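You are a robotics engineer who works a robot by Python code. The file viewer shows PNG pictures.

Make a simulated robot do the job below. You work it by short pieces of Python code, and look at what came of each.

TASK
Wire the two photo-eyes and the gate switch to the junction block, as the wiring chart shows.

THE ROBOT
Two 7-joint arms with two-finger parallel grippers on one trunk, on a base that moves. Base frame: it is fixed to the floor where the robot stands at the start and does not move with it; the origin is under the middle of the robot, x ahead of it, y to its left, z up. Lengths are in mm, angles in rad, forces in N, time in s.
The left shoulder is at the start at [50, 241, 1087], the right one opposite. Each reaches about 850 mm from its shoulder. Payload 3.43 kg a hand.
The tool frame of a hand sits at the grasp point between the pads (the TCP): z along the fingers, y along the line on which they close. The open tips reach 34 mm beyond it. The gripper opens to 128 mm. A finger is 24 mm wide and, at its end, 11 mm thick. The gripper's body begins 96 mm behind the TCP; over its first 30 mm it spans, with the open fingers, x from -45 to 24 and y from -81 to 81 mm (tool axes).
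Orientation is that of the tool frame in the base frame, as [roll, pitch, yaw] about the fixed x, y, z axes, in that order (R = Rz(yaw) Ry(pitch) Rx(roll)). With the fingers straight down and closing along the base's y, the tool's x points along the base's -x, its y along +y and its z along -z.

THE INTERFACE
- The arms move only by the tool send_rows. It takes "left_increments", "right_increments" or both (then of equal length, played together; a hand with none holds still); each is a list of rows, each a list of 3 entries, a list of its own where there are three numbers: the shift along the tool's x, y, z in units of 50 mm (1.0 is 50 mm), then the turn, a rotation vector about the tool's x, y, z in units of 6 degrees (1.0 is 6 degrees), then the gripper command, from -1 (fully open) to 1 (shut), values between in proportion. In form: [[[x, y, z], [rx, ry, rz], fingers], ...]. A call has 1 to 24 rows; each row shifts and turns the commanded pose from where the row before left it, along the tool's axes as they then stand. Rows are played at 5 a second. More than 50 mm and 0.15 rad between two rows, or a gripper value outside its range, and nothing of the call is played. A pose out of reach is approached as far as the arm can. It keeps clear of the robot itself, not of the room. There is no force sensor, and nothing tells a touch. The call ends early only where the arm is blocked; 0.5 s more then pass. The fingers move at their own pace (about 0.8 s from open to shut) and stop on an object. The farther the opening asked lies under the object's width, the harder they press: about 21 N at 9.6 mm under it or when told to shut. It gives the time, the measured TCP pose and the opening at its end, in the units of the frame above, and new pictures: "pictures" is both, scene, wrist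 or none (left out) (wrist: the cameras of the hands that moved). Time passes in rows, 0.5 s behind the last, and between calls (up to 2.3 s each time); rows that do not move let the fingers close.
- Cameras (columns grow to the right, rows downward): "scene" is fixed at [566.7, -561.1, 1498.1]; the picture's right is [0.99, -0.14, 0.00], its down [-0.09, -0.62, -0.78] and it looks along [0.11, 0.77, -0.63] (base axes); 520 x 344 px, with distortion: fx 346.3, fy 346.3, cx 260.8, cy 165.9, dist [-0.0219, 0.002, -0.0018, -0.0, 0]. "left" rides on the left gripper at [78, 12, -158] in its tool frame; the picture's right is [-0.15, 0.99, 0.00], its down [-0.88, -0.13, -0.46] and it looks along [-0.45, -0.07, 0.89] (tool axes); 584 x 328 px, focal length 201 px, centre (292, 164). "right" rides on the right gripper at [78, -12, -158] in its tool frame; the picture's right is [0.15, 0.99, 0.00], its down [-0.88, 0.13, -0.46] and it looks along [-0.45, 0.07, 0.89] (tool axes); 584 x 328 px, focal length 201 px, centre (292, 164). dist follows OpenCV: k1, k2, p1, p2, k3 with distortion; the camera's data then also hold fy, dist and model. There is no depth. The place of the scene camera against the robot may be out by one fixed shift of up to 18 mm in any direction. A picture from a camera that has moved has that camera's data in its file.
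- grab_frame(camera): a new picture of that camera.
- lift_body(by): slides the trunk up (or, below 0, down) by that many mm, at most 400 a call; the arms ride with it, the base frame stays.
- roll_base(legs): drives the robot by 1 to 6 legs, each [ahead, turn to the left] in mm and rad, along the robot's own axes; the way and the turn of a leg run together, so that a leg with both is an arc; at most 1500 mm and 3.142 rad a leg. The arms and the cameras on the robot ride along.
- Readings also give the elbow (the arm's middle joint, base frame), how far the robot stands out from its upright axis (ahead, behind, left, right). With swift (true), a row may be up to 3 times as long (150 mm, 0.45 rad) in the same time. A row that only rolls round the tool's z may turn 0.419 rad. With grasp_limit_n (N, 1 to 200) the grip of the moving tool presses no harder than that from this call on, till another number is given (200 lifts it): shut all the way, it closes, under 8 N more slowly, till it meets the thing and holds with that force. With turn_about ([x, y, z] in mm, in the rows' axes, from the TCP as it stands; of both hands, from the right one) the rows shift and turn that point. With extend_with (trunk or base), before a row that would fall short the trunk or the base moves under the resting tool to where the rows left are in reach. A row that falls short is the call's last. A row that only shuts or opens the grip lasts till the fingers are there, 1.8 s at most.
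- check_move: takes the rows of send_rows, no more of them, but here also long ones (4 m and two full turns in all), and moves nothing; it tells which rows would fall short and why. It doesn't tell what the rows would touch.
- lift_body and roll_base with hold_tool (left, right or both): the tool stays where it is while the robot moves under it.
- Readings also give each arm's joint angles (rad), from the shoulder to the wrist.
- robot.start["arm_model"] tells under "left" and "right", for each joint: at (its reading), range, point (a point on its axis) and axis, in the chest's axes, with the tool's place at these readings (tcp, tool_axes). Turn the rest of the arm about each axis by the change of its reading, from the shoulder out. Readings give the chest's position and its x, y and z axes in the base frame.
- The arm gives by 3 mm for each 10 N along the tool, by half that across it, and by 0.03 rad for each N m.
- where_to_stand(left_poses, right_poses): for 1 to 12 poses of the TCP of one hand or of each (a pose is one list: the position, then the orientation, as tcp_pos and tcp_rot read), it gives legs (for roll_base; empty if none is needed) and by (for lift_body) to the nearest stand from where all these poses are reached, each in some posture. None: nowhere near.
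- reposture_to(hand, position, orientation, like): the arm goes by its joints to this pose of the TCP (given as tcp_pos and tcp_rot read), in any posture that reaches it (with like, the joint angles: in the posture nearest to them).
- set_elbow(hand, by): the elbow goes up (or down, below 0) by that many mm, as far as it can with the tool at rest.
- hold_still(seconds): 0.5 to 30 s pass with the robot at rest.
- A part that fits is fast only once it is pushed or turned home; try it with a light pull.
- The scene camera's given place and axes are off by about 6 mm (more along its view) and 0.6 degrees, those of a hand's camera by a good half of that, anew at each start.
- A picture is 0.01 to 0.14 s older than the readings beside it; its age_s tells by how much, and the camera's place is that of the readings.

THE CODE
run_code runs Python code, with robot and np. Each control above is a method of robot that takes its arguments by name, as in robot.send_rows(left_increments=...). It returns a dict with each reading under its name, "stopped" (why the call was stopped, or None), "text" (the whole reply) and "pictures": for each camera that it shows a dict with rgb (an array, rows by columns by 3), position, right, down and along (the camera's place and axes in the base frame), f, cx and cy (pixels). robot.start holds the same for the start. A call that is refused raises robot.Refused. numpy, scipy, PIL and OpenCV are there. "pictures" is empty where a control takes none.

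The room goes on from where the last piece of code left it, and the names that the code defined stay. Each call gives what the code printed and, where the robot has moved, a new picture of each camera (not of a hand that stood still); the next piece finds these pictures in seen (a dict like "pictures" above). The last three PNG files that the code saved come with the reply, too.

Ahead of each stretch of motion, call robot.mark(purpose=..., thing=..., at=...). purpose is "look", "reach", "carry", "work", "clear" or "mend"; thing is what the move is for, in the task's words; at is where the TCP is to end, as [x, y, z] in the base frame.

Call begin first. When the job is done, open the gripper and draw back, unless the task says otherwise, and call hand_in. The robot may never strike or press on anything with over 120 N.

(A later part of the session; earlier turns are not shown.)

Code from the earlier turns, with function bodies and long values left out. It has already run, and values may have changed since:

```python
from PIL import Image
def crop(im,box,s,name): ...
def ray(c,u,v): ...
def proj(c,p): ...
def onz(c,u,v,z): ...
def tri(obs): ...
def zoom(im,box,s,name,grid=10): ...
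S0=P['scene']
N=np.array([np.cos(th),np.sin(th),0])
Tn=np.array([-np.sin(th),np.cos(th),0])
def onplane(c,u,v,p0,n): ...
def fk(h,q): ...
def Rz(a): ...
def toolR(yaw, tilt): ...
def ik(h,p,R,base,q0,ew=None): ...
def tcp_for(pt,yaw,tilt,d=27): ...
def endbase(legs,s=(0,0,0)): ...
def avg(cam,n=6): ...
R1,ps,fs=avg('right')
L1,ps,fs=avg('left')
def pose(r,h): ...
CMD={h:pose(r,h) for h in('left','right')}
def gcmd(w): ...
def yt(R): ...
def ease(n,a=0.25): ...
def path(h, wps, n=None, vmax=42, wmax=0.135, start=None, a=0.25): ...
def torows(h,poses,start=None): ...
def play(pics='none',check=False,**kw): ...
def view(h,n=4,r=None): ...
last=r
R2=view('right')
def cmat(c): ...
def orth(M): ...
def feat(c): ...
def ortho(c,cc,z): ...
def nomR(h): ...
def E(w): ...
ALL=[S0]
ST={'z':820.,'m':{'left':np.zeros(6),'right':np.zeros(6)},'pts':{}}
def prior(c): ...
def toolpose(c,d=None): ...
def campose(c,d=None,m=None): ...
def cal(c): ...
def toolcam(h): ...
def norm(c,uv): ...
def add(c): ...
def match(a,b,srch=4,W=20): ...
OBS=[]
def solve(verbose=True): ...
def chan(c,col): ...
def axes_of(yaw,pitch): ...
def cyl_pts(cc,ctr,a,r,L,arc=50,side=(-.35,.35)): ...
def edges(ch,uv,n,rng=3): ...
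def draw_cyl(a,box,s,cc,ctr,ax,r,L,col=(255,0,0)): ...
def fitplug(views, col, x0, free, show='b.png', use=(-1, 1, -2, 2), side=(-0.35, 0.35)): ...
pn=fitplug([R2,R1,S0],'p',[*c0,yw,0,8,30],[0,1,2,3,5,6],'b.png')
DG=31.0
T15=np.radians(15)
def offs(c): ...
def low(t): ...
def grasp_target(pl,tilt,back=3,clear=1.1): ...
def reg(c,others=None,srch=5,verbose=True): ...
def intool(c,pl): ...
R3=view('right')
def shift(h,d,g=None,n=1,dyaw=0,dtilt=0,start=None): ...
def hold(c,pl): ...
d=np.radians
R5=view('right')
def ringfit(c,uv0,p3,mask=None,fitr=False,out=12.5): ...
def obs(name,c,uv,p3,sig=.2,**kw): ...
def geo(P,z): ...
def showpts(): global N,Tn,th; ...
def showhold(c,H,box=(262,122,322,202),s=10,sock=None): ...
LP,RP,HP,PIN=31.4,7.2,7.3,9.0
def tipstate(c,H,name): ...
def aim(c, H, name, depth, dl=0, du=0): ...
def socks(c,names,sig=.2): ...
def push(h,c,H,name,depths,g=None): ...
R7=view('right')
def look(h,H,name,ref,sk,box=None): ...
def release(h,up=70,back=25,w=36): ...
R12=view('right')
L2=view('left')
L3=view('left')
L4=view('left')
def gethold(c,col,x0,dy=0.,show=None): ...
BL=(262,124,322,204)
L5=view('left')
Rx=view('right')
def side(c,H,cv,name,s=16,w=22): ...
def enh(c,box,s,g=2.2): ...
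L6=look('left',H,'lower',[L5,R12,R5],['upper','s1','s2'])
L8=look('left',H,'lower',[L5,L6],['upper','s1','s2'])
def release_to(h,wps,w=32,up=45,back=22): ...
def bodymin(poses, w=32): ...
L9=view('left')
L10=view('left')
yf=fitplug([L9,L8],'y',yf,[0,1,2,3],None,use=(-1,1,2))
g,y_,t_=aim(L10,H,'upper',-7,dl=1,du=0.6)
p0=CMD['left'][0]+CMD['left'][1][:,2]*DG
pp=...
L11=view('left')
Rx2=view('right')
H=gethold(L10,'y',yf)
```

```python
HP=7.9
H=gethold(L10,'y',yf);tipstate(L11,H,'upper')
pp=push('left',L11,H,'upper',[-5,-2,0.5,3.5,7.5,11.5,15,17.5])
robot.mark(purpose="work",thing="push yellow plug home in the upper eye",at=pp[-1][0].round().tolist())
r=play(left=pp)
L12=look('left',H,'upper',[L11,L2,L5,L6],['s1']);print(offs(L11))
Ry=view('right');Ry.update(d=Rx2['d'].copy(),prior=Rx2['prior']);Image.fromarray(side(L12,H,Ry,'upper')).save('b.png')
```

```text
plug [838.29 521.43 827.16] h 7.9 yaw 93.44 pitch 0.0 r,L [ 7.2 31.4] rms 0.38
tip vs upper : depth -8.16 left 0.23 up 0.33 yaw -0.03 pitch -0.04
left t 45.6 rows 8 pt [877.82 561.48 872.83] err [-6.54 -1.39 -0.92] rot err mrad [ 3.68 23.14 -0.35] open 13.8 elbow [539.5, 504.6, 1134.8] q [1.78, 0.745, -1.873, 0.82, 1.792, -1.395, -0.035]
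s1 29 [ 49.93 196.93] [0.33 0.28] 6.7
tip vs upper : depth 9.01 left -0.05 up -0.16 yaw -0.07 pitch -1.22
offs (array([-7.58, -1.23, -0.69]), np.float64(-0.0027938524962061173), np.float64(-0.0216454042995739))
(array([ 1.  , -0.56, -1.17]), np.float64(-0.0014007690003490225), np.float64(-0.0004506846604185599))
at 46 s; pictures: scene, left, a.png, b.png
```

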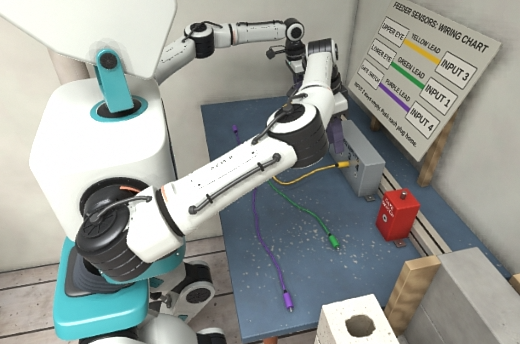

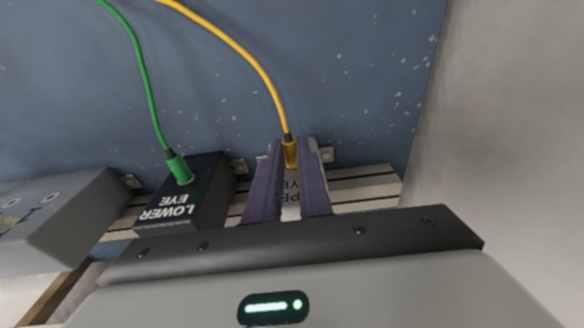

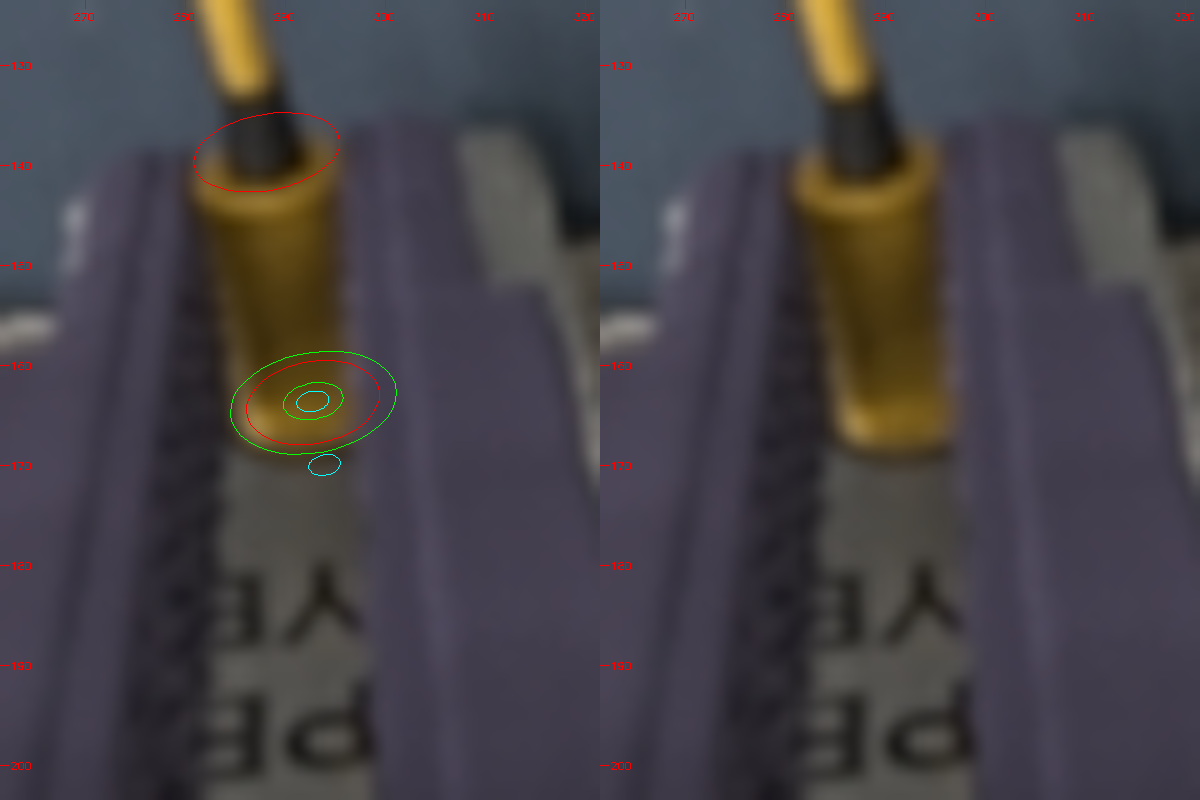

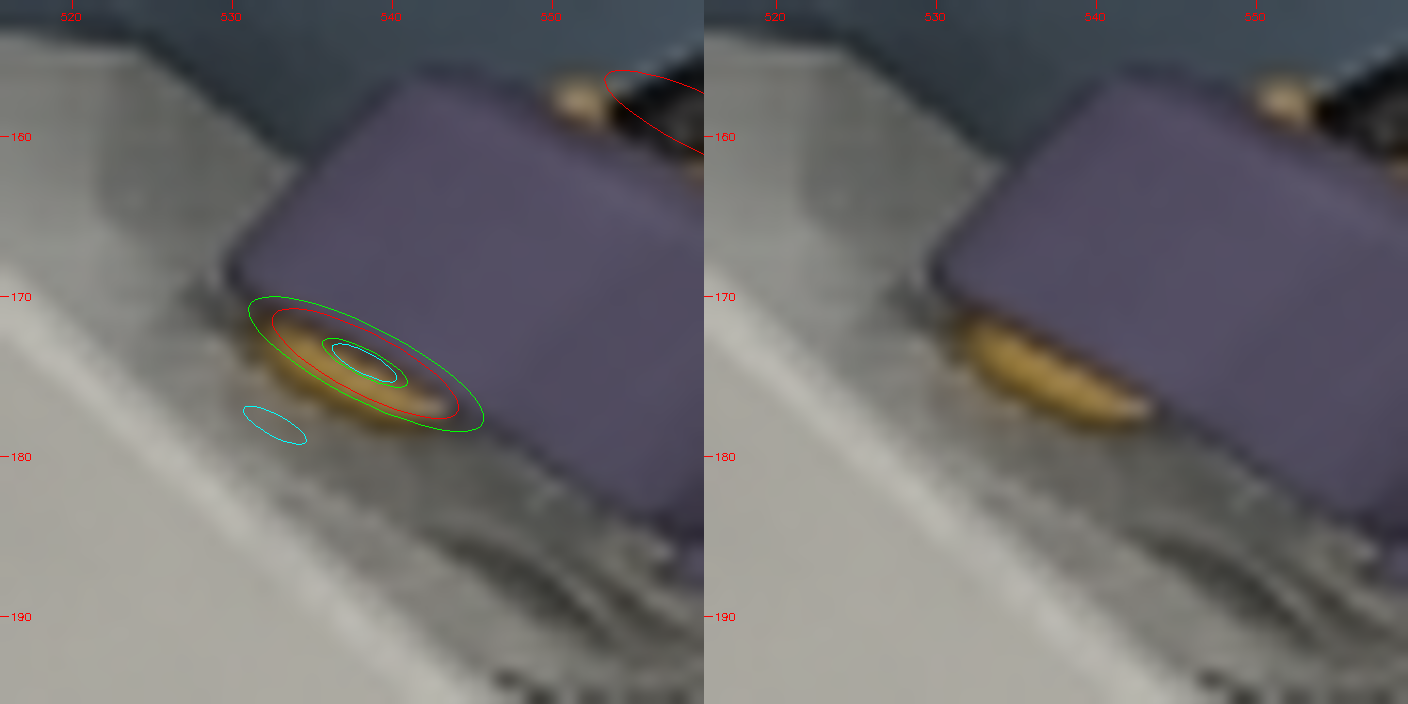

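```python
pp=shift('left',-N*10.5,n=3)
robot.mark(purpose="work",thing="light pull on yellow plug in the upper eye",at=pp[-1][0].round().tolist())
r=play(left=pp)
L13=look('left',H,'upper',[L11,L12],['s1'])
Sx,_,_=avg('scene',3);Sx.update(hand='scene',d=S0['d'].copy(),prior=S0['prior']);Ry=view('right');Ry.update(d=Rx2['d'].copy(),prior=Rx2['prior'])
zoom(Sx['rgb'],(220,120,420,330),5,'b.png',10);zoom(Ry['rgb'],(0,0,584,230),3,'c.png',20)
```

```text
left t 46.3 rows 3 pt [877.63 561.55 872.86] err [ 3.03 -0.46 -1.02] rot err mrad [ 2.56 -0.02  0.15] open 13.8 elbow [529.2, 511.3, 1131.7] q [1.792, 0.787, -1.871, 0.892, 1.778, -1.368, -0.003]
s1 30 [ 49.7  196.69] [-0.04  0.18] 6.4
tip vs upper : depth 8.89 left -0.05 up 0.0 yaw 0.03 pitch 0.03
offs (array([ 2.85, -0.52, -1.07]), np.float64(-0.0009414776797149749), np.float64(9.28357229124932e-05))
at 46 s; pictures: scene, a.png, b.png, c.png
```

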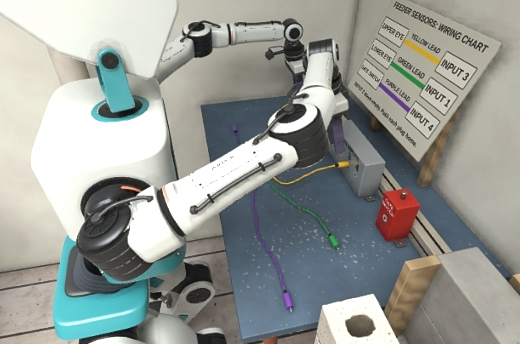

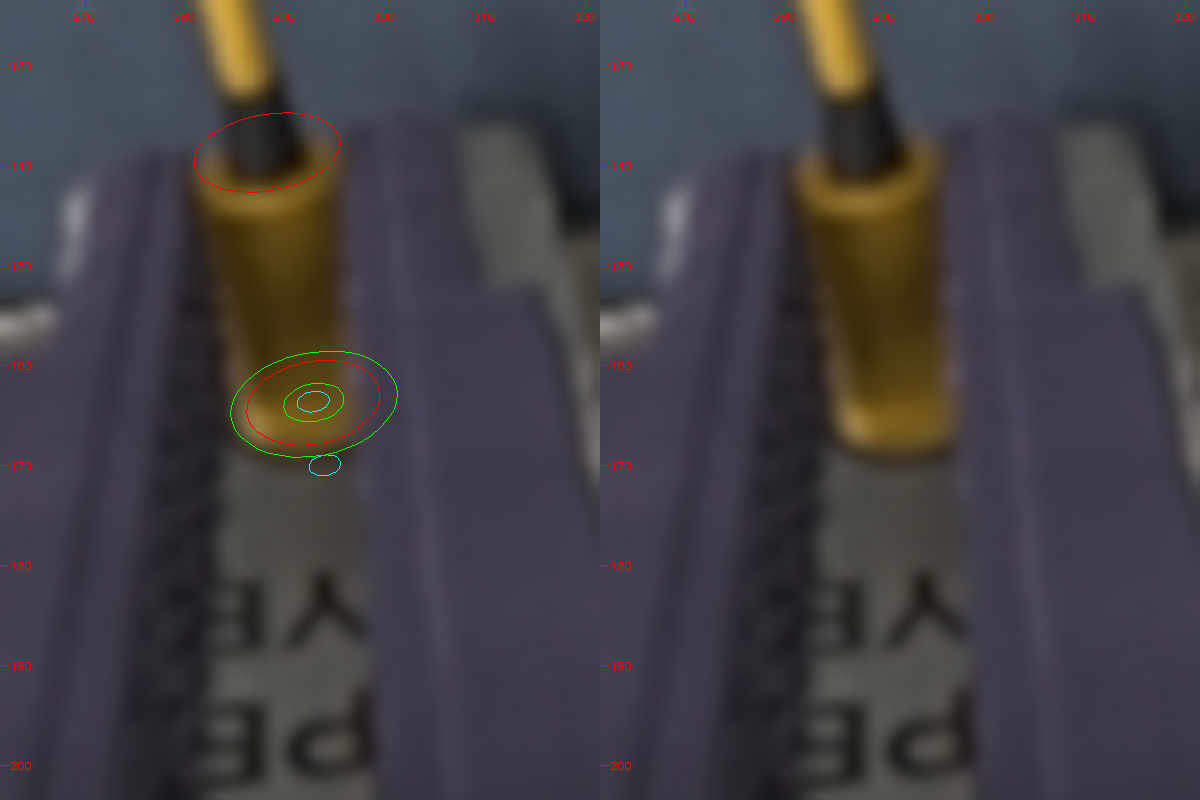

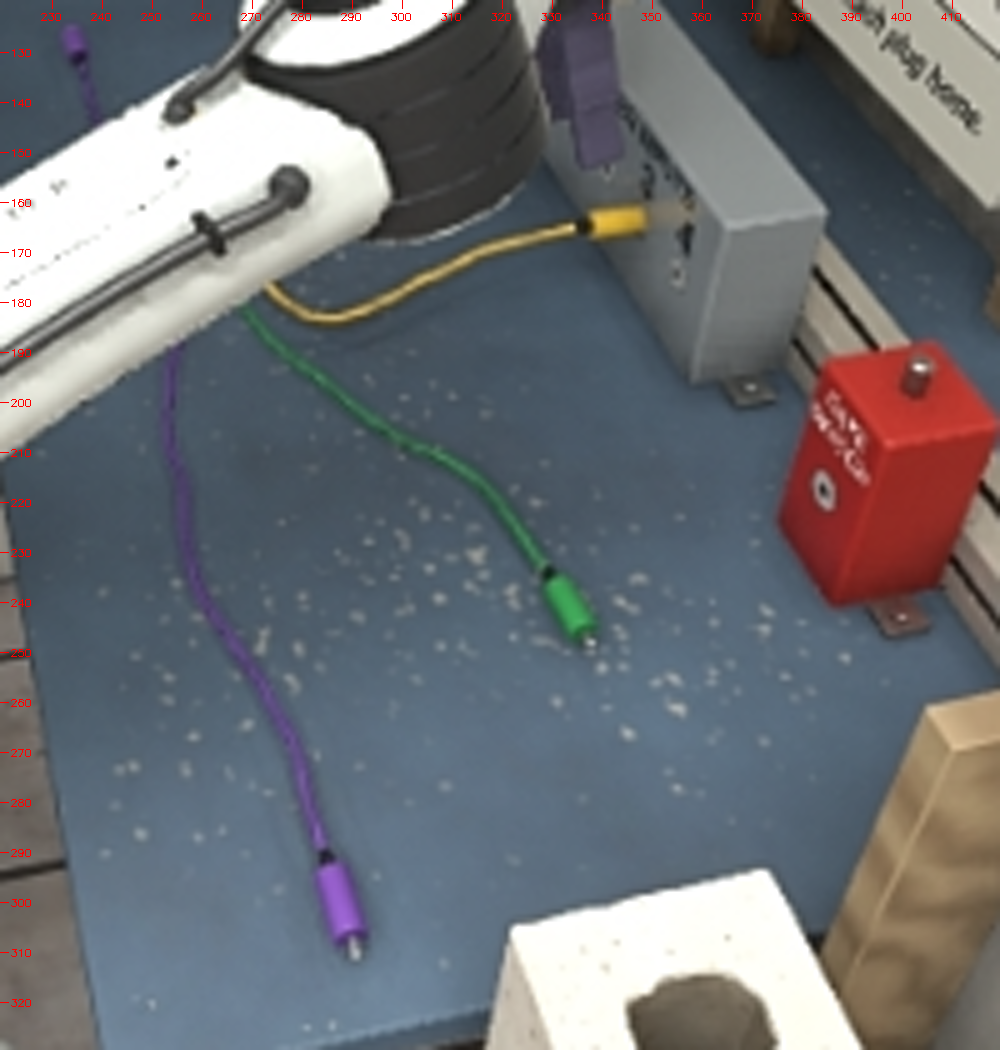

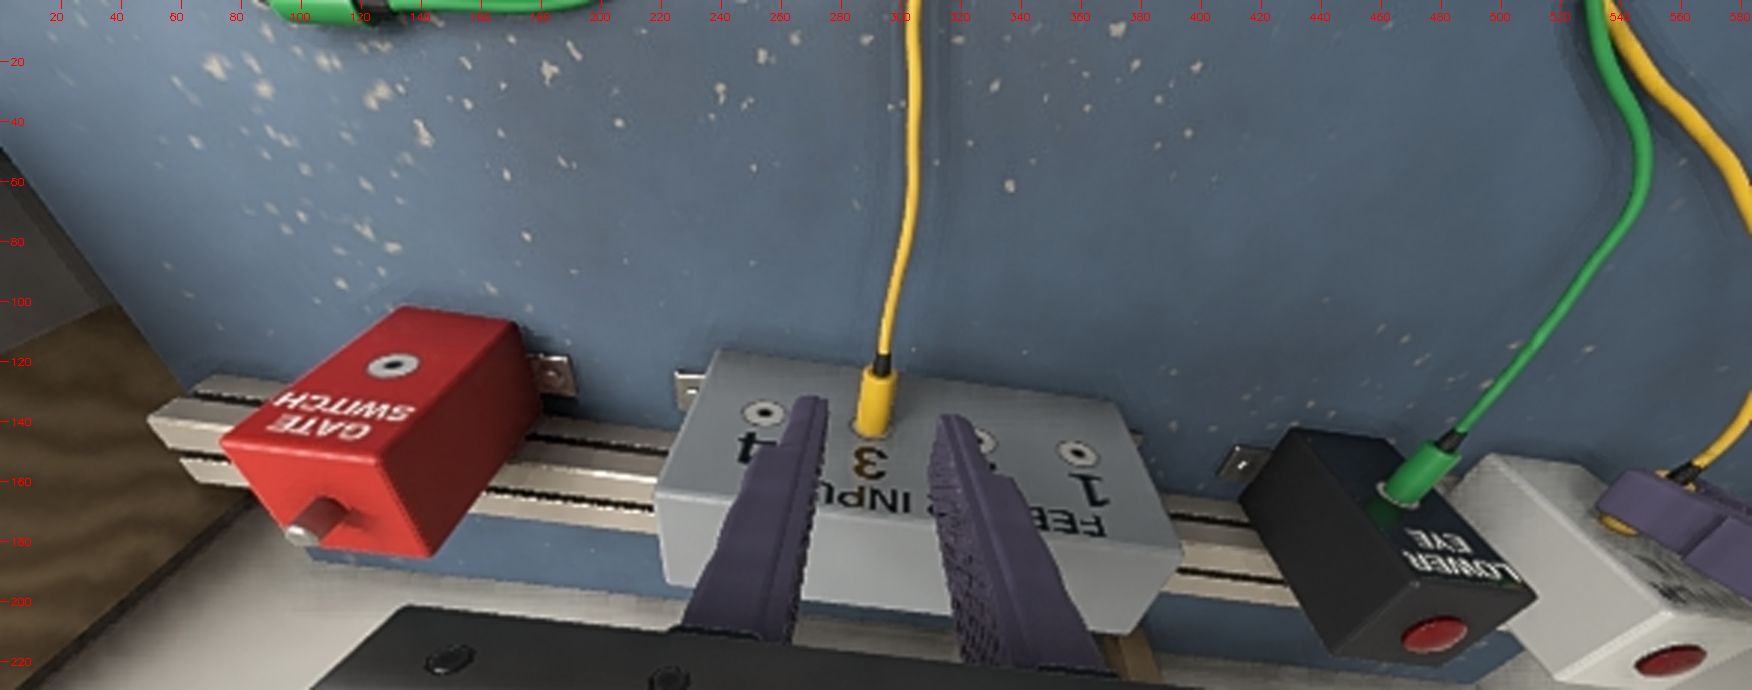

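```python
add(Sx);Sx['prior']=S0['prior'];Sx['d']=S0['d'].copy();ALL.pop()
gn=fitplug([Sx],'g',[*onz(cal(Sx),333.5,241,ST['z']+HP),d(-80),0,RP,LP],[0,1,3],'a.png',use=(-1,1))
gn2=fitplug([Ry],'g',gn,[0,1],'b.png',use=(-1,1,2,-2))
print(onz(cal(Sx),329.6,234,ST['z']+HP),onz(cal(Sx),337.6,248,ST['z']+HP),onz(cal(Sx),333.5,241,ST['z']+HP))
pn=fitplug([R2,R3,R1],'p',[*pn[:2],ST['z']+HP,pn[3],0,RP,LP],[0,1,3],None,use=(-1,1,2))
```

```text
plug [ 332.08 1175.38  827.25] h 7.9 yaw 107.68 pitch 0.0 r,L [ 7.2 31.4] rms 0.4
plug [ 333.21 1169.29  827.25] h 7.9 yaw 107.68 pitch 0.0 r,L [ 7.2 31.4] rms 1.92
[815.61 -27.17 827.25] [821.8  -70.98 827.25] [818.53 -49.47 827.25]
plug [ 679.02 -183.49  827.25] h 7.9 yaw -86.1 pitch 0.0 r,L [ 7.2 31.4] rms 0.23
at 46 s; pictures: a.png, b.png
```

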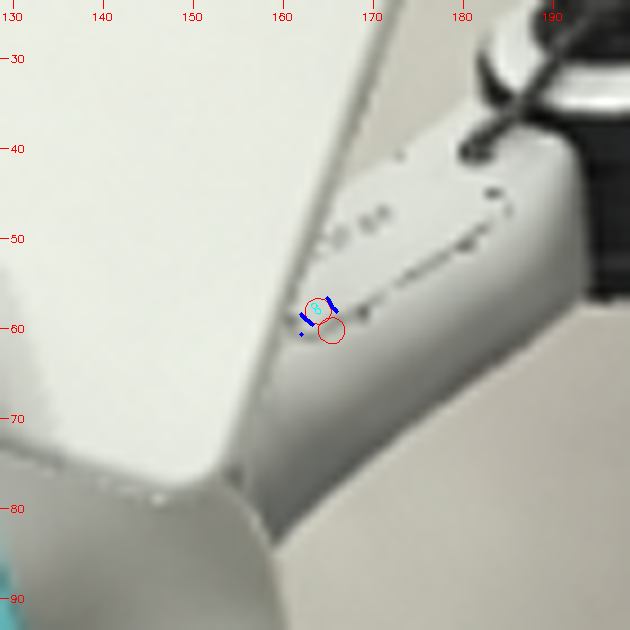

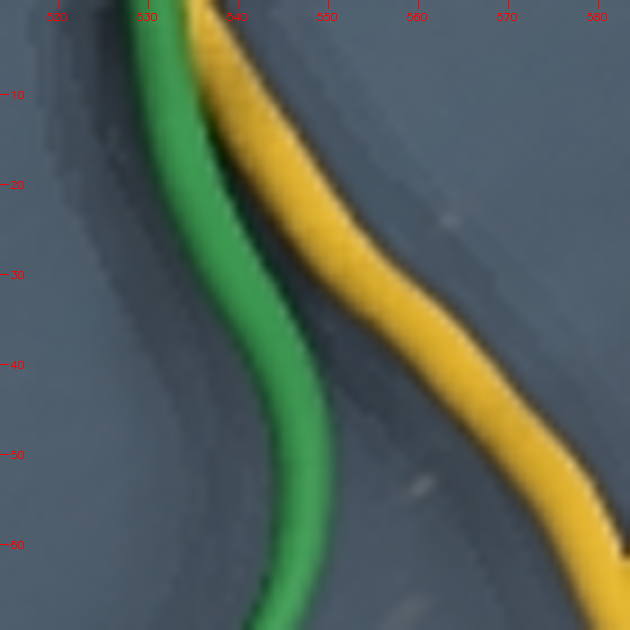

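```python
gn=fitplug([Sx],'g',[818.5,-49,ST['z']+HP,d(-82),0,RP,LP],[0,1,3],'a.png')
print(onz(cal(Ry),118.5,0,ST['z']+HP+6),onz(cal(Ry),91,2,ST['z']+HP+3))
o=offs(L4);g=grasp_target(gn,T15,clear=2.6,back=3);gy=gn[3]-o[1]
a_,b_=release_to('left',[([835,330,955],d(-25),T15,40),([818,30,925],d(-72),T15,None),(g-o[0]-toolR(gy,T15)[:,2]*38,gy,T15,None),(g-o[0],gy,T15-o[2],None)],up=50)
rp=path('right',[([800,-20,985],d(-15),d(12),44),([700,-205,985],d(-35),d(12),None)],n=15)
print(len(b_),len(rp));print(bodymin(b_));print(bodymin(rp))
def armpts(h,poses):
    q=np.array(last[h+'_joint angles']);base=(*last['chest position'][:2],0.162,1087);out=[]
    for p,R,g_ in poses:
        q,e,el,ext=ik(h,p,R,base,q);w=p-R[:,2]*236
        pts=[el+(w-el)*t for t in np.linspace(0,1,8)]+[p+R@v for v in([0,0,-180],[-10,0,-120],[-10,50,-120],[-10,-50,-120],[78,0,-158],[0,0,-40],[0,0,0])]
        out.append((np.array(pts),q,e))
    return out
A=armpts('left',b_);B=armpts('right',rp+[rp[-1]]*(len(b_)-len(rp)))
print([int(np.linalg.norm(x[0][:,None]-y[0][None],axis=2).min()) for x,y in zip(A,B)]);print(A[-1][1:],B[-1][1:],max(x[2] for x in A))
play(left=b_,right=rp,check=True)
```

```text
plug [818.84 -52.68 827.25] h 7.9 yaw -79.94 pitch 0.0 r,L [ 7.2 31.4] rms 0.35
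[814.9  -33.42 833.25] [823.94 -66.12 830.25]
24 15
[[ 70.  84. 106. 121. 131. 139. 144. 150. 151. 151. 154. 152. 148. 143.
  138. 131. 125. 118. 100.  74.  58.  49.  44.  43.]
 [  7.  13.  23.  30.  35.  39.  54.  47.  51.  68.  57.  60.  64.  67.
   71.  75.  77.  85.  82.  84.  85.  85.  84.  84.]]
[[146. 151. 159. 165. 178. 189. 197. 199. 202. 211. 222. 235. 247. 256.
  259.]
 [ 32.  39.  50.  66.  84. 102. 119. 128. 145. 163. 185. 210. 230. 242.
  246.]]
[299, 309, 328, 356, 375, 379, 372, 362, 352, 349, 350, 349, 340, 321, 295, 265, 237, 212, 191, 183, 187, 188, 188, 188]
(array([ 1.67, -0.1 , -1.73,  1.15,  1.82, -1.21, -0.33]), np.float64(1.0900938449949602e-05)) (array([ 2.23,  1.14, -1.66,  2.29, -1.22,  1.85, -1.23]), np.float64(1.258709914341355e-13)) 0.0003780727034969062
24 every row is in reach
at 46 s; pictures: scene, a.png
```

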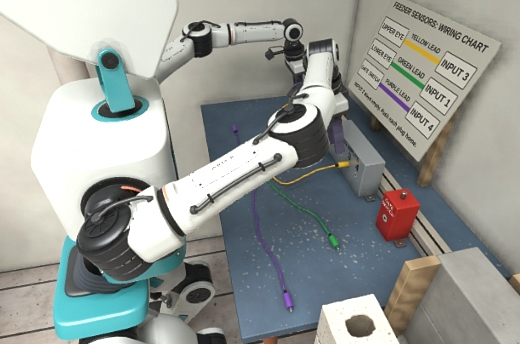

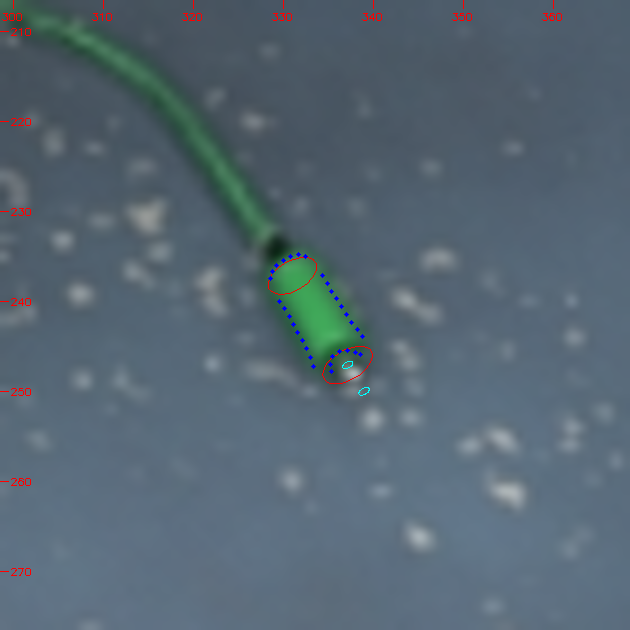

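```python
gn[1]+=1.5;g=grasp_target(gn,T15,clear=2.6,back=3)
a_,b_=release_to('left',[([835,330,955],d(-25),T15,40),([818,30,925],d(-72),T15,None),(g-o[0]-toolR(gy,T15)[:,2]*38,gy,T15,None),(g-o[0],gy,T15-o[2],None)],up=50)
robot.mark(purpose="clear",thing="yellow plug in the upper eye",at=a_[0][0].round().tolist())
r=play(left=a_[:2])
robot.mark(purpose="reach",thing="green lead's right plug",at=b_[-1][0].round().tolist())
r=play(left=b_,right=rp)
L14=view('left');reg(L14,[R1,R2,R3,R5,R12,L1],verbose=False);print({k:proj(cal(L14),v).round(1) for k,v in ST['pts'].items()})
gn=fitplug([L14],'g',gn,[0,1,3],'a.png',use=(-1,1,2));intool(L14,gn);print(offs(L14))
```

```text
left t 47.2 rows 2 pt [877.86 560.95 871.56] err [ 1.24 -1.22 -2.32] rot err mrad [ 2.64 -1.02  0.15] open 32.0 elbow [530.3, 515.3, 1134.0] q [1.791, 0.787, -1.869, 0.892, 1.778, -1.367, -0.003]
left t 52.3 rows 24 pt [817.51 -47.76 825.71] err [ 0.35  0.29 -1.76] rot err mrad [1.98 6.84 0.2 ] open 39.7 elbow [643.6, 272.0, 1115.9] q [1.684, -0.101, -1.74, 1.152, 1.84, -1.211, -0.34]
right t 52.3 rows 24 pt [ 697.45 -203.78  983.67] err [-2.62  1.1  -1.32] rot err mrad [ 3.93 -2.22  0.23] open 43.9 elbow [573.0, -455.5, 1174.6] q [2.222, 1.145, -1.639, 2.292, -1.218, 1.854, -1.222]
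matches [(3, 63), (5, 30), (6, 16), (8, 38), (15, 27), (4, 21)]
{'gate': array([441.9, 174.2]), 'lower': array([155.8, 614. ]), 's1': array([-218. , 1189.9]), 's2': array([-1903.3,  3784.8]), 's3': array([ 1296.7, -1142.3]), 's4': array([ 709.6, -238.3]), 'upper': array([206.7, 535.8])}
plug [817.9  -49.   827.25] h 7.9 yaw -81.53 pitch 0.0 r,L [ 7.2 31.4] rms 0.25
plug in tool [-1.35  1.09 30.27] dyaw -1.86 tilt 14.82 tip clearance 0.79
(array([-0.74,  0.01, -1.29]), np.float64(0.0008675232565327207), np.float64(-0.0005289326748141865))
at 52 s; pictures: scene, right, left, a.png
```

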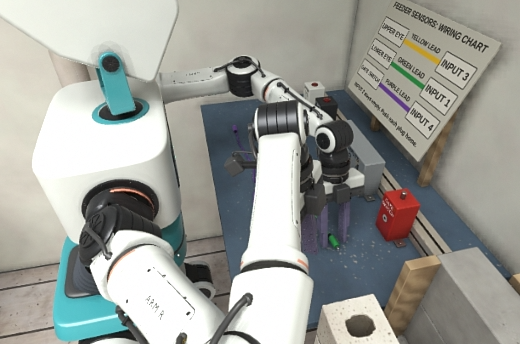

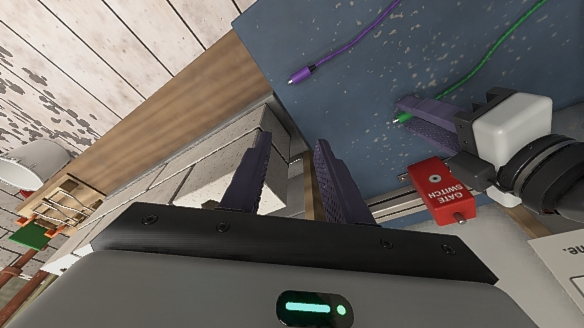

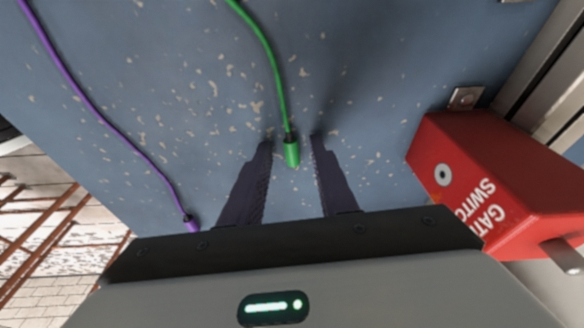

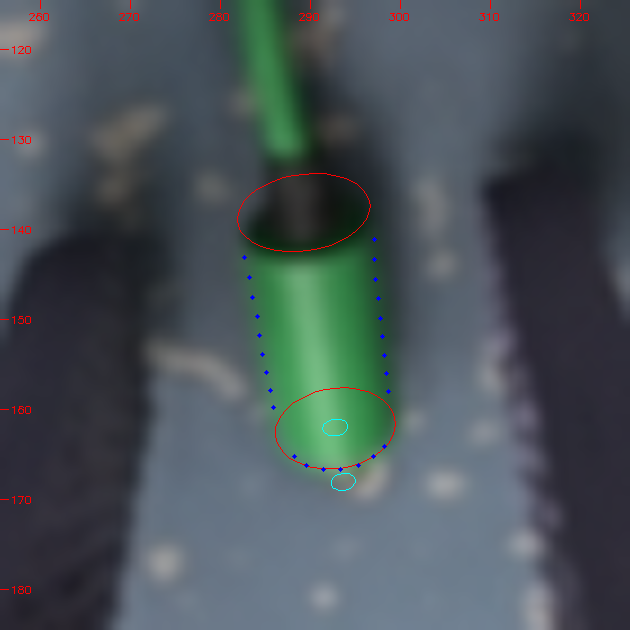

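```python
a=axes_of(gn[3],0)[0]
r=play(left=shift('left',-a*1.6+[0.4,0,0.1],1.0))
L15=view('left');reg(L15,[L14,R1,R5,R12],verbose=False);socks(L15,['gate'],.25);solve(False)
H=gethold(L15,'g',gn,show='b.png');print(H,offs(L15))
Image.fromarray(np.hstack([showhold(L15,H,BL),enh(L15,BL,10,1.8)])).save('a.png')
```

```text
left t 53.1 rows 1 pt [818.52 -45.58 825.83] err [ 0.98  0.91 -1.76] rot err mrad [1.06 0.78 2.72] open 13.7 elbow [646.0, 269.2, 1114.6] q [1.684, -0.096, -1.738, 1.152, 1.836, -1.211, -0.346]
matches [(31, 82), (3, 69), (8, 39), (15, 30)]
gate 32 [437.53 175.95] [0.13 0.17] 7.0
plug [819.61 -48.41 827.24] h 7.9 yaw -79.64 pitch 0.0 r,L [ 7.2 31.4] rms 0.27
(array([-2.85, -0.12, 30.61]), array([-0.97,  0.  ,  0.26])) (array([ 1.71,  0.74, -1.46]), np.float64(0.0015753387395163188), np.float64(0.00046446042742981364))
at 53 s; pictures: scene, left, b.png, a.png
```

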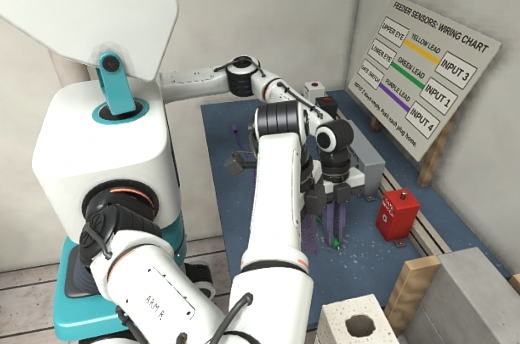

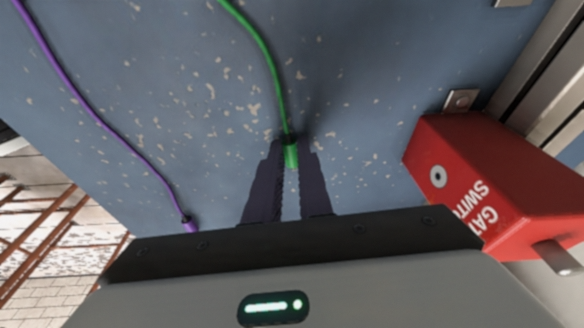

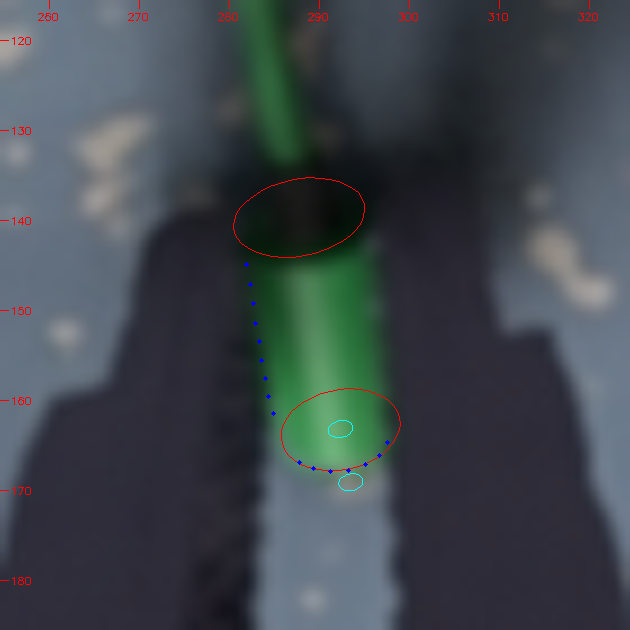

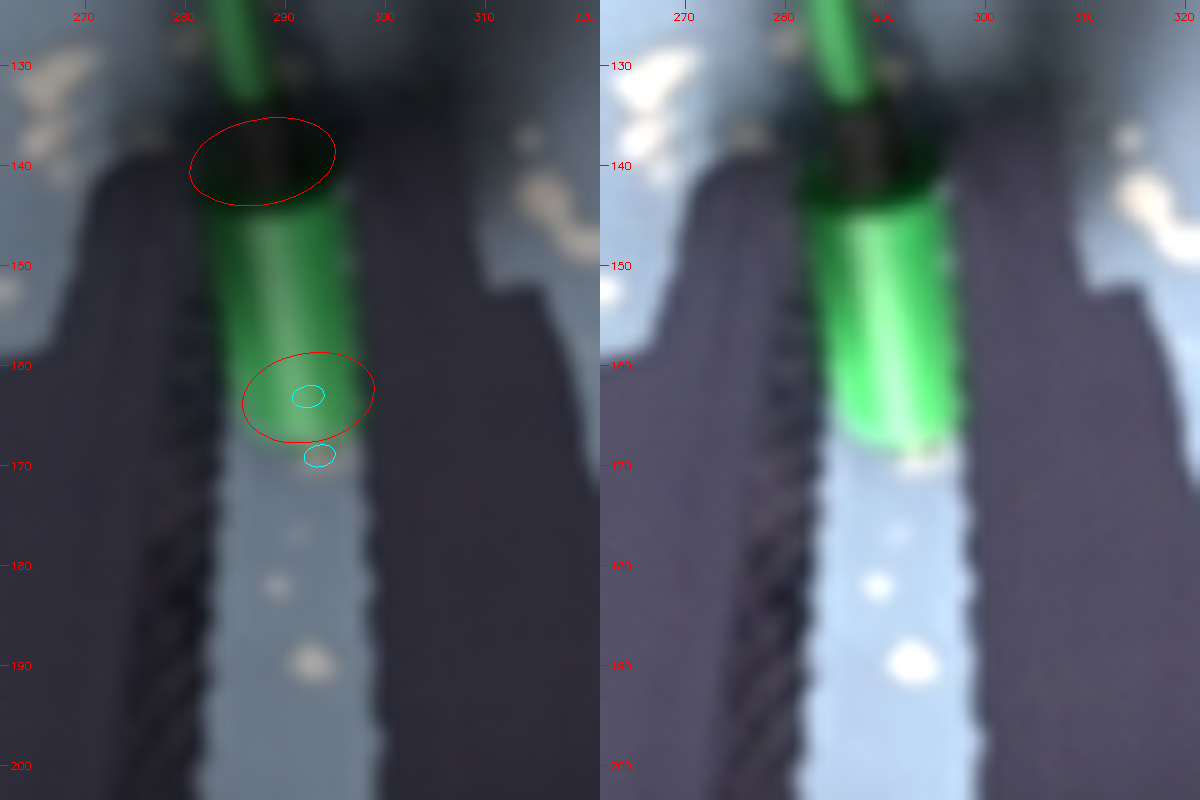

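```python
def gethold2(c,col,x0,y):
    H=gethold(c,col,x0);return (np.array([H[0][0],y,H[0][2]]),H[1])
H=gethold2(L15,'g',gn,0.35)
g,y_,t_=aim(L5,H,'s1',-7,dl=0.7);print(g,np.degrees([y_,t_]))
p0=CMD['left'][0]+CMD['left'][1][:,2]*DG
pp=path('left',[(p0+[-3,8,42],d(-73),t_,None),([795,140,930],d(-18),t_,None),(g-N*38-Tn*6+[0,0,10],y_-.02,t_,None),(g,y_,t_,None)])
print(bodymin(pp));play(left=pp,check=True)
robot.mark(purpose="carry",thing="green lead's plug to input 1",at=pp[-1][0].round().tolist())
r=play(left=pp)
L16=view('left');reg(L16,[R5,R12,L1,L5,L6,R7],verbose=False)
print({k:proj(cal(L16),v).round(1) for k,v in ST['pts'].items()})
socks(L16,['s4','s2','s1*'],.25);solve(False)
H=gethold2(L15,'g',gn,0.35);tipstate(L16,H,'s1')
Image.fromarray(np.hstack([showhold(L16,H,BL,sock=ST['pts']['s1']),enh(L16,BL,10,1.6)])).save('a.png')
```

```text
plug [819.61 -48.41 827.24] h 7.9 yaw -79.64 pitch 0.0 r,L [ 7.2 31.4] rms 0.27
[881.84 276.94 874.36] [ 4.49 14.81]
[[ 44.  52.  66.  78.  97. 122. 131. 141. 149. 155. 155. 143. 123. 104.
   88.  78.  75.]
 [ 97.  98.  99. 100. 104. 113. 112. 112. 114. 114. 111.  99.  80.  62.
   43.  28.  22.]]
17 every row is in reach
left t 57.1 rows 17 pt [881.63 277.55 873.39] err [-0.04  0.58 -0.93] rot err mrad [0.13 5.5  3.34] open 13.7 elbow [576.7, 448.2, 1177.7] q [1.937, 0.508, -1.984, 1.463, 1.728, -1.213, 0.827]
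matches [(8, 46), (15, 38), (4, 4), (20, 14), (22, 17), (10, 37)]
{'gate': array([ 42.1, 207. ]), 'lower': array([444.2, 154. ]), 's1': array([292.7, 173.9]), 's2': array([249.8, 179.5]), 's3': array([208., 185.]), 's4': array([167.6, 190.4]), 'upper': array([565., 138.])}
s4 33 [167.54 190.4 ] [0.01 0.07] 7.4
s2 33 [248.12 179.47] [-1.99 -0.43] 23.5
s1 33 [292.73 173.83] [-0.02 -0.06] 5.9
plug [819.62 -48.43 827.27] h 7.9 yaw -79.61 pitch 0.0 r,L [ 7.2 31.4] rms 0.29
tip vs s1 : depth -7.28 left 2.34 up 0.1 yaw -0.14 pitch -0.33
at 57 s; pictures: scene, left, a.png
```

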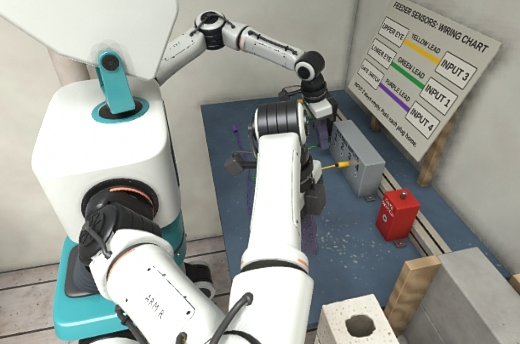

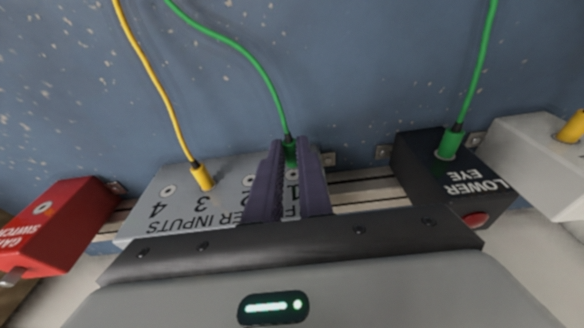

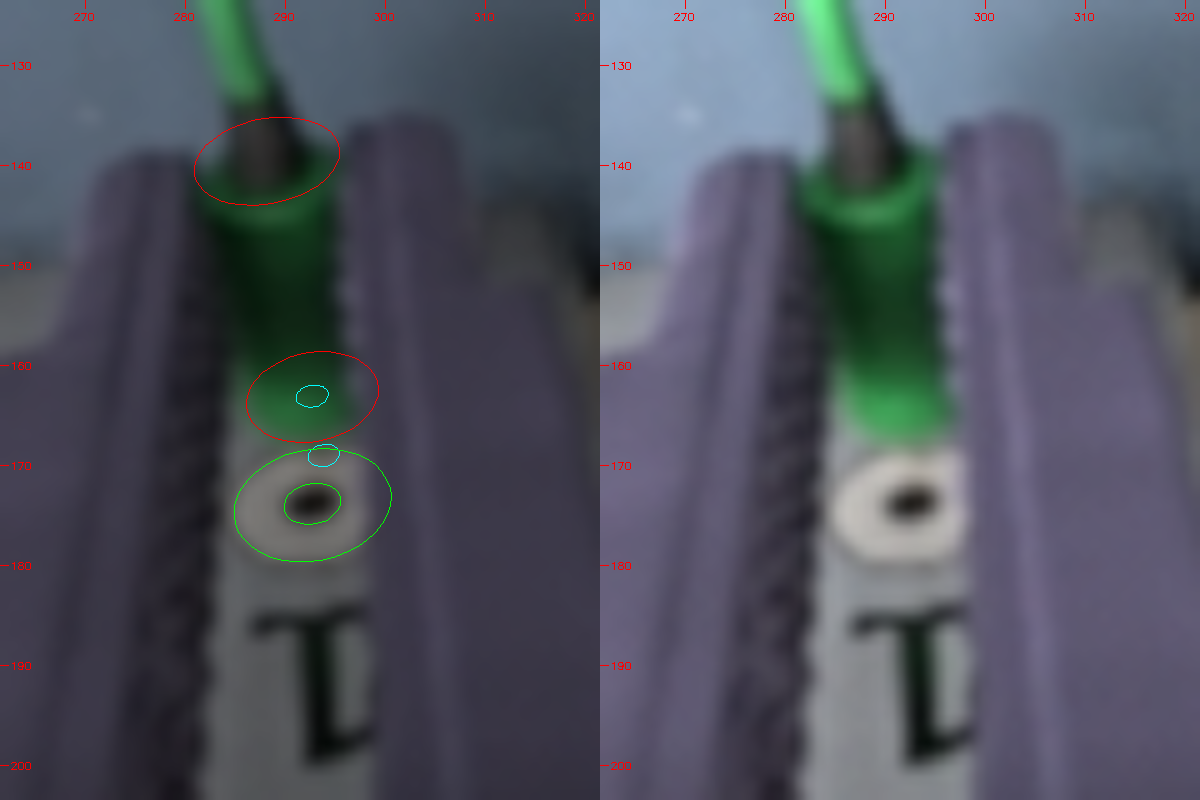

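```python
OBS[:]=[o for o in OBS if not(o[0]=='s2' and o[1]==L16['id'])];socks(L16,['gate'],.3);solve(False)
H=gethold2(L15,'g',gn,0.35);tipstate(L16,H,'s1')
pp=push('left',L16,H,'s1',[-5.5,-3,-0.5,3,7,11.5,15,17.5])
robot.mark(purpose="work",thing="push green plug home in input 1",at=pp[-1][0].round().tolist())
r=play(left=pp)
L17=look('left',H,'s1',[L16,R5,R12],['s4','gate']);print(offs(L16))
```

```text
gate 33 [ 42.2  207.02] [0.21 0.03] 9.4
plug [819.62 -48.43 827.27] h 7.9 yaw -79.61 pitch 0.0 r,L [ 7.2 31.4] rms 0.29
tip vs s1 : depth -7.3 left 2.32 up 0.11 yaw -0.14 pitch -0.32
left t 58.8 rows 8 pt [898.85 276.55 874.62] err [-7.29 -0.05  0.68] rot err mrad [ 2.8  20.43  1.95] open 13.7 elbow [584.5, 430.7, 1177.4] q [1.923, 0.447, -1.995, 1.347, 1.772, -1.218, 0.766]
s4 34 [160.79 180.3 ] [0.13 0.06] 7.6
gate 34 [ 27.76 197.88] [ 0.13 -0.05] 9.5
tip vs s1 : depth 9.03 left 0.03 up 0.22 yaw 0.32 pitch -0.78
offs (array([-7.67,  0.33, -0.18]), np.float64(0.003228058743220963), np.float64(-0.01813809974171271))
(array([ 0.8 ,  1.1 , -0.76]), np.float64(-0.0024794029365198256), np.float64(-0.004650043472013088))
at 59 s; pictures: scene, left, a.png
```

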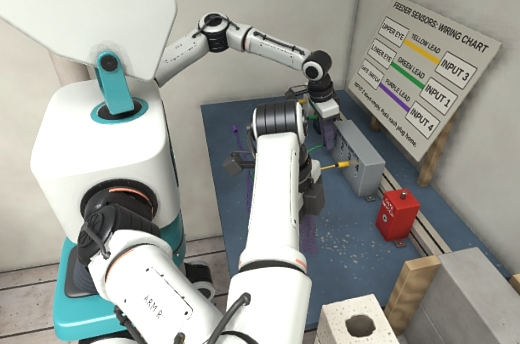

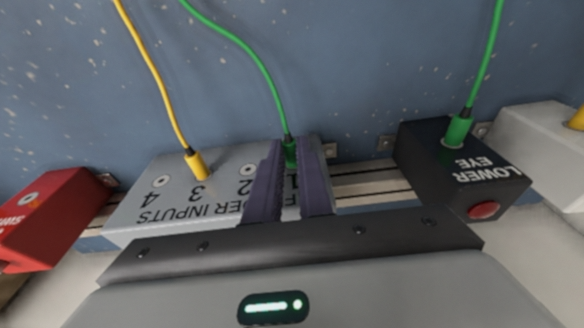

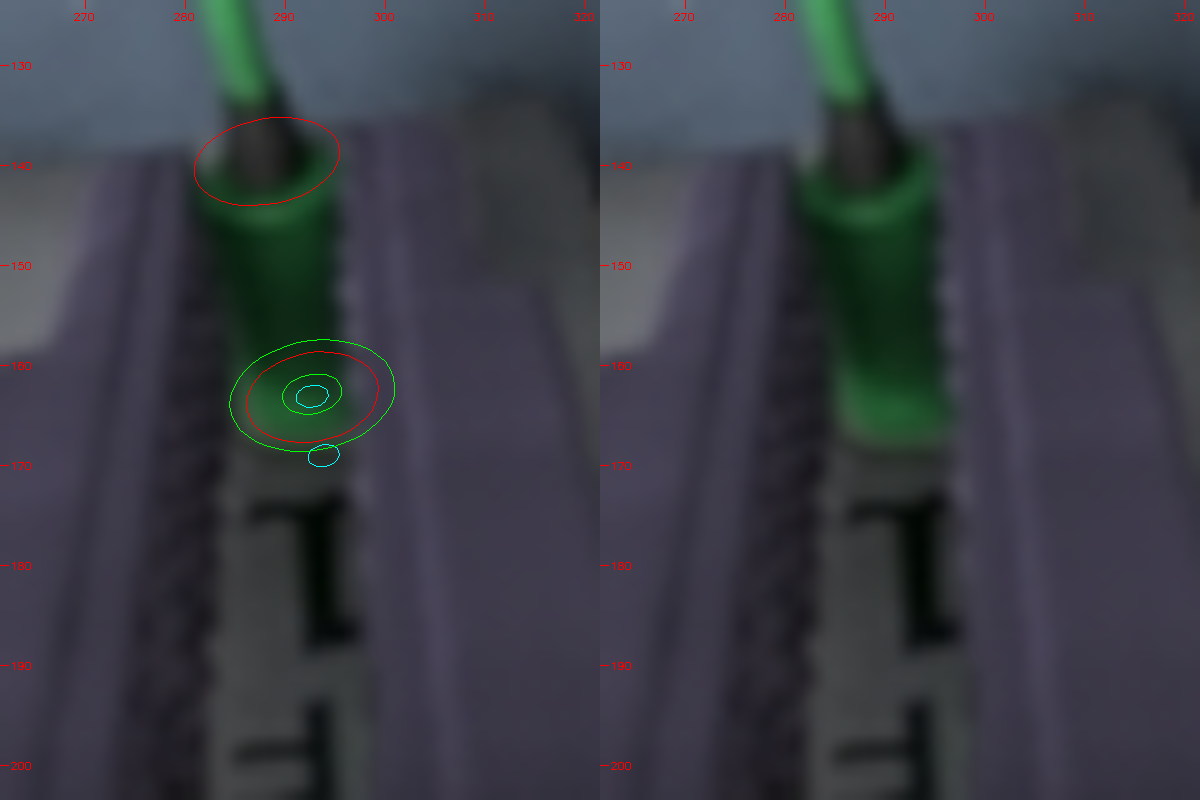

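```python
pp=shift('left',-N*10.5,n=3)
robot.mark(purpose="work",thing="light pull on green plug in input 1",at=pp[-1][0].round().tolist())
r=play(left=pp)
L18=look('left',H,'s1',[L16,L17],['s4','gate'])
Sx,_,_=avg('scene',3);Sx.update(hand='scene',d=S0['d'].copy(),prior=S0['prior'])
R13=view('right');reg(R13,[R1,R2,R3,L14,S0],verbose=False)
pn=fitplug([R13],'p',pn,[0,1,3],None,use=(-1,1,2));print(offs(R13))
zoom(Sx['rgb'],(190,90,400,230),6,'b.png',10);zoom(R13['rgb'],(200,0,584,230),4,'c.png',20)
```

```text
left t 59.7 rows 3 pt [897.27 277.07 873.41] err [ 0.88  1.27 -0.72] rot err mrad [ 2.81 -3.64  4.48] open 13.7 elbow [581.2, 439.4, 1179.5] q [1.932, 0.466, -1.997, 1.395, 1.742, -1.197, 0.801]
s4 35 [160.7  180.13] [-0.23  0.05] 7.6
gate 35 [ 27.51 197.55] [-0.32 -0.03] 9.5
tip vs s1 : depth 8.82 left -0.04 up 0.53 yaw 0.42 pitch 0.3
offs (array([ 2.61,  1.04, -0.42]), np.float64(0.004975529272727375), np.float64(0.0008682144896887123))
matches [(3, 89), (5, 52), (6, 43), (31, 65), (0, 82)]
plug [ 679.05 -183.87  827.25] h 8.02 yaw -85.48 pitch 0.0 r,L [ 7.2 31.4] rms 0.19
(array([-1.48,  0.53, -1.68]), np.float64(0.000776547547857831), np.float64(0.00041973002143477767))
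at 60 s; pictures: scene, a.png, b.png, c.png
```

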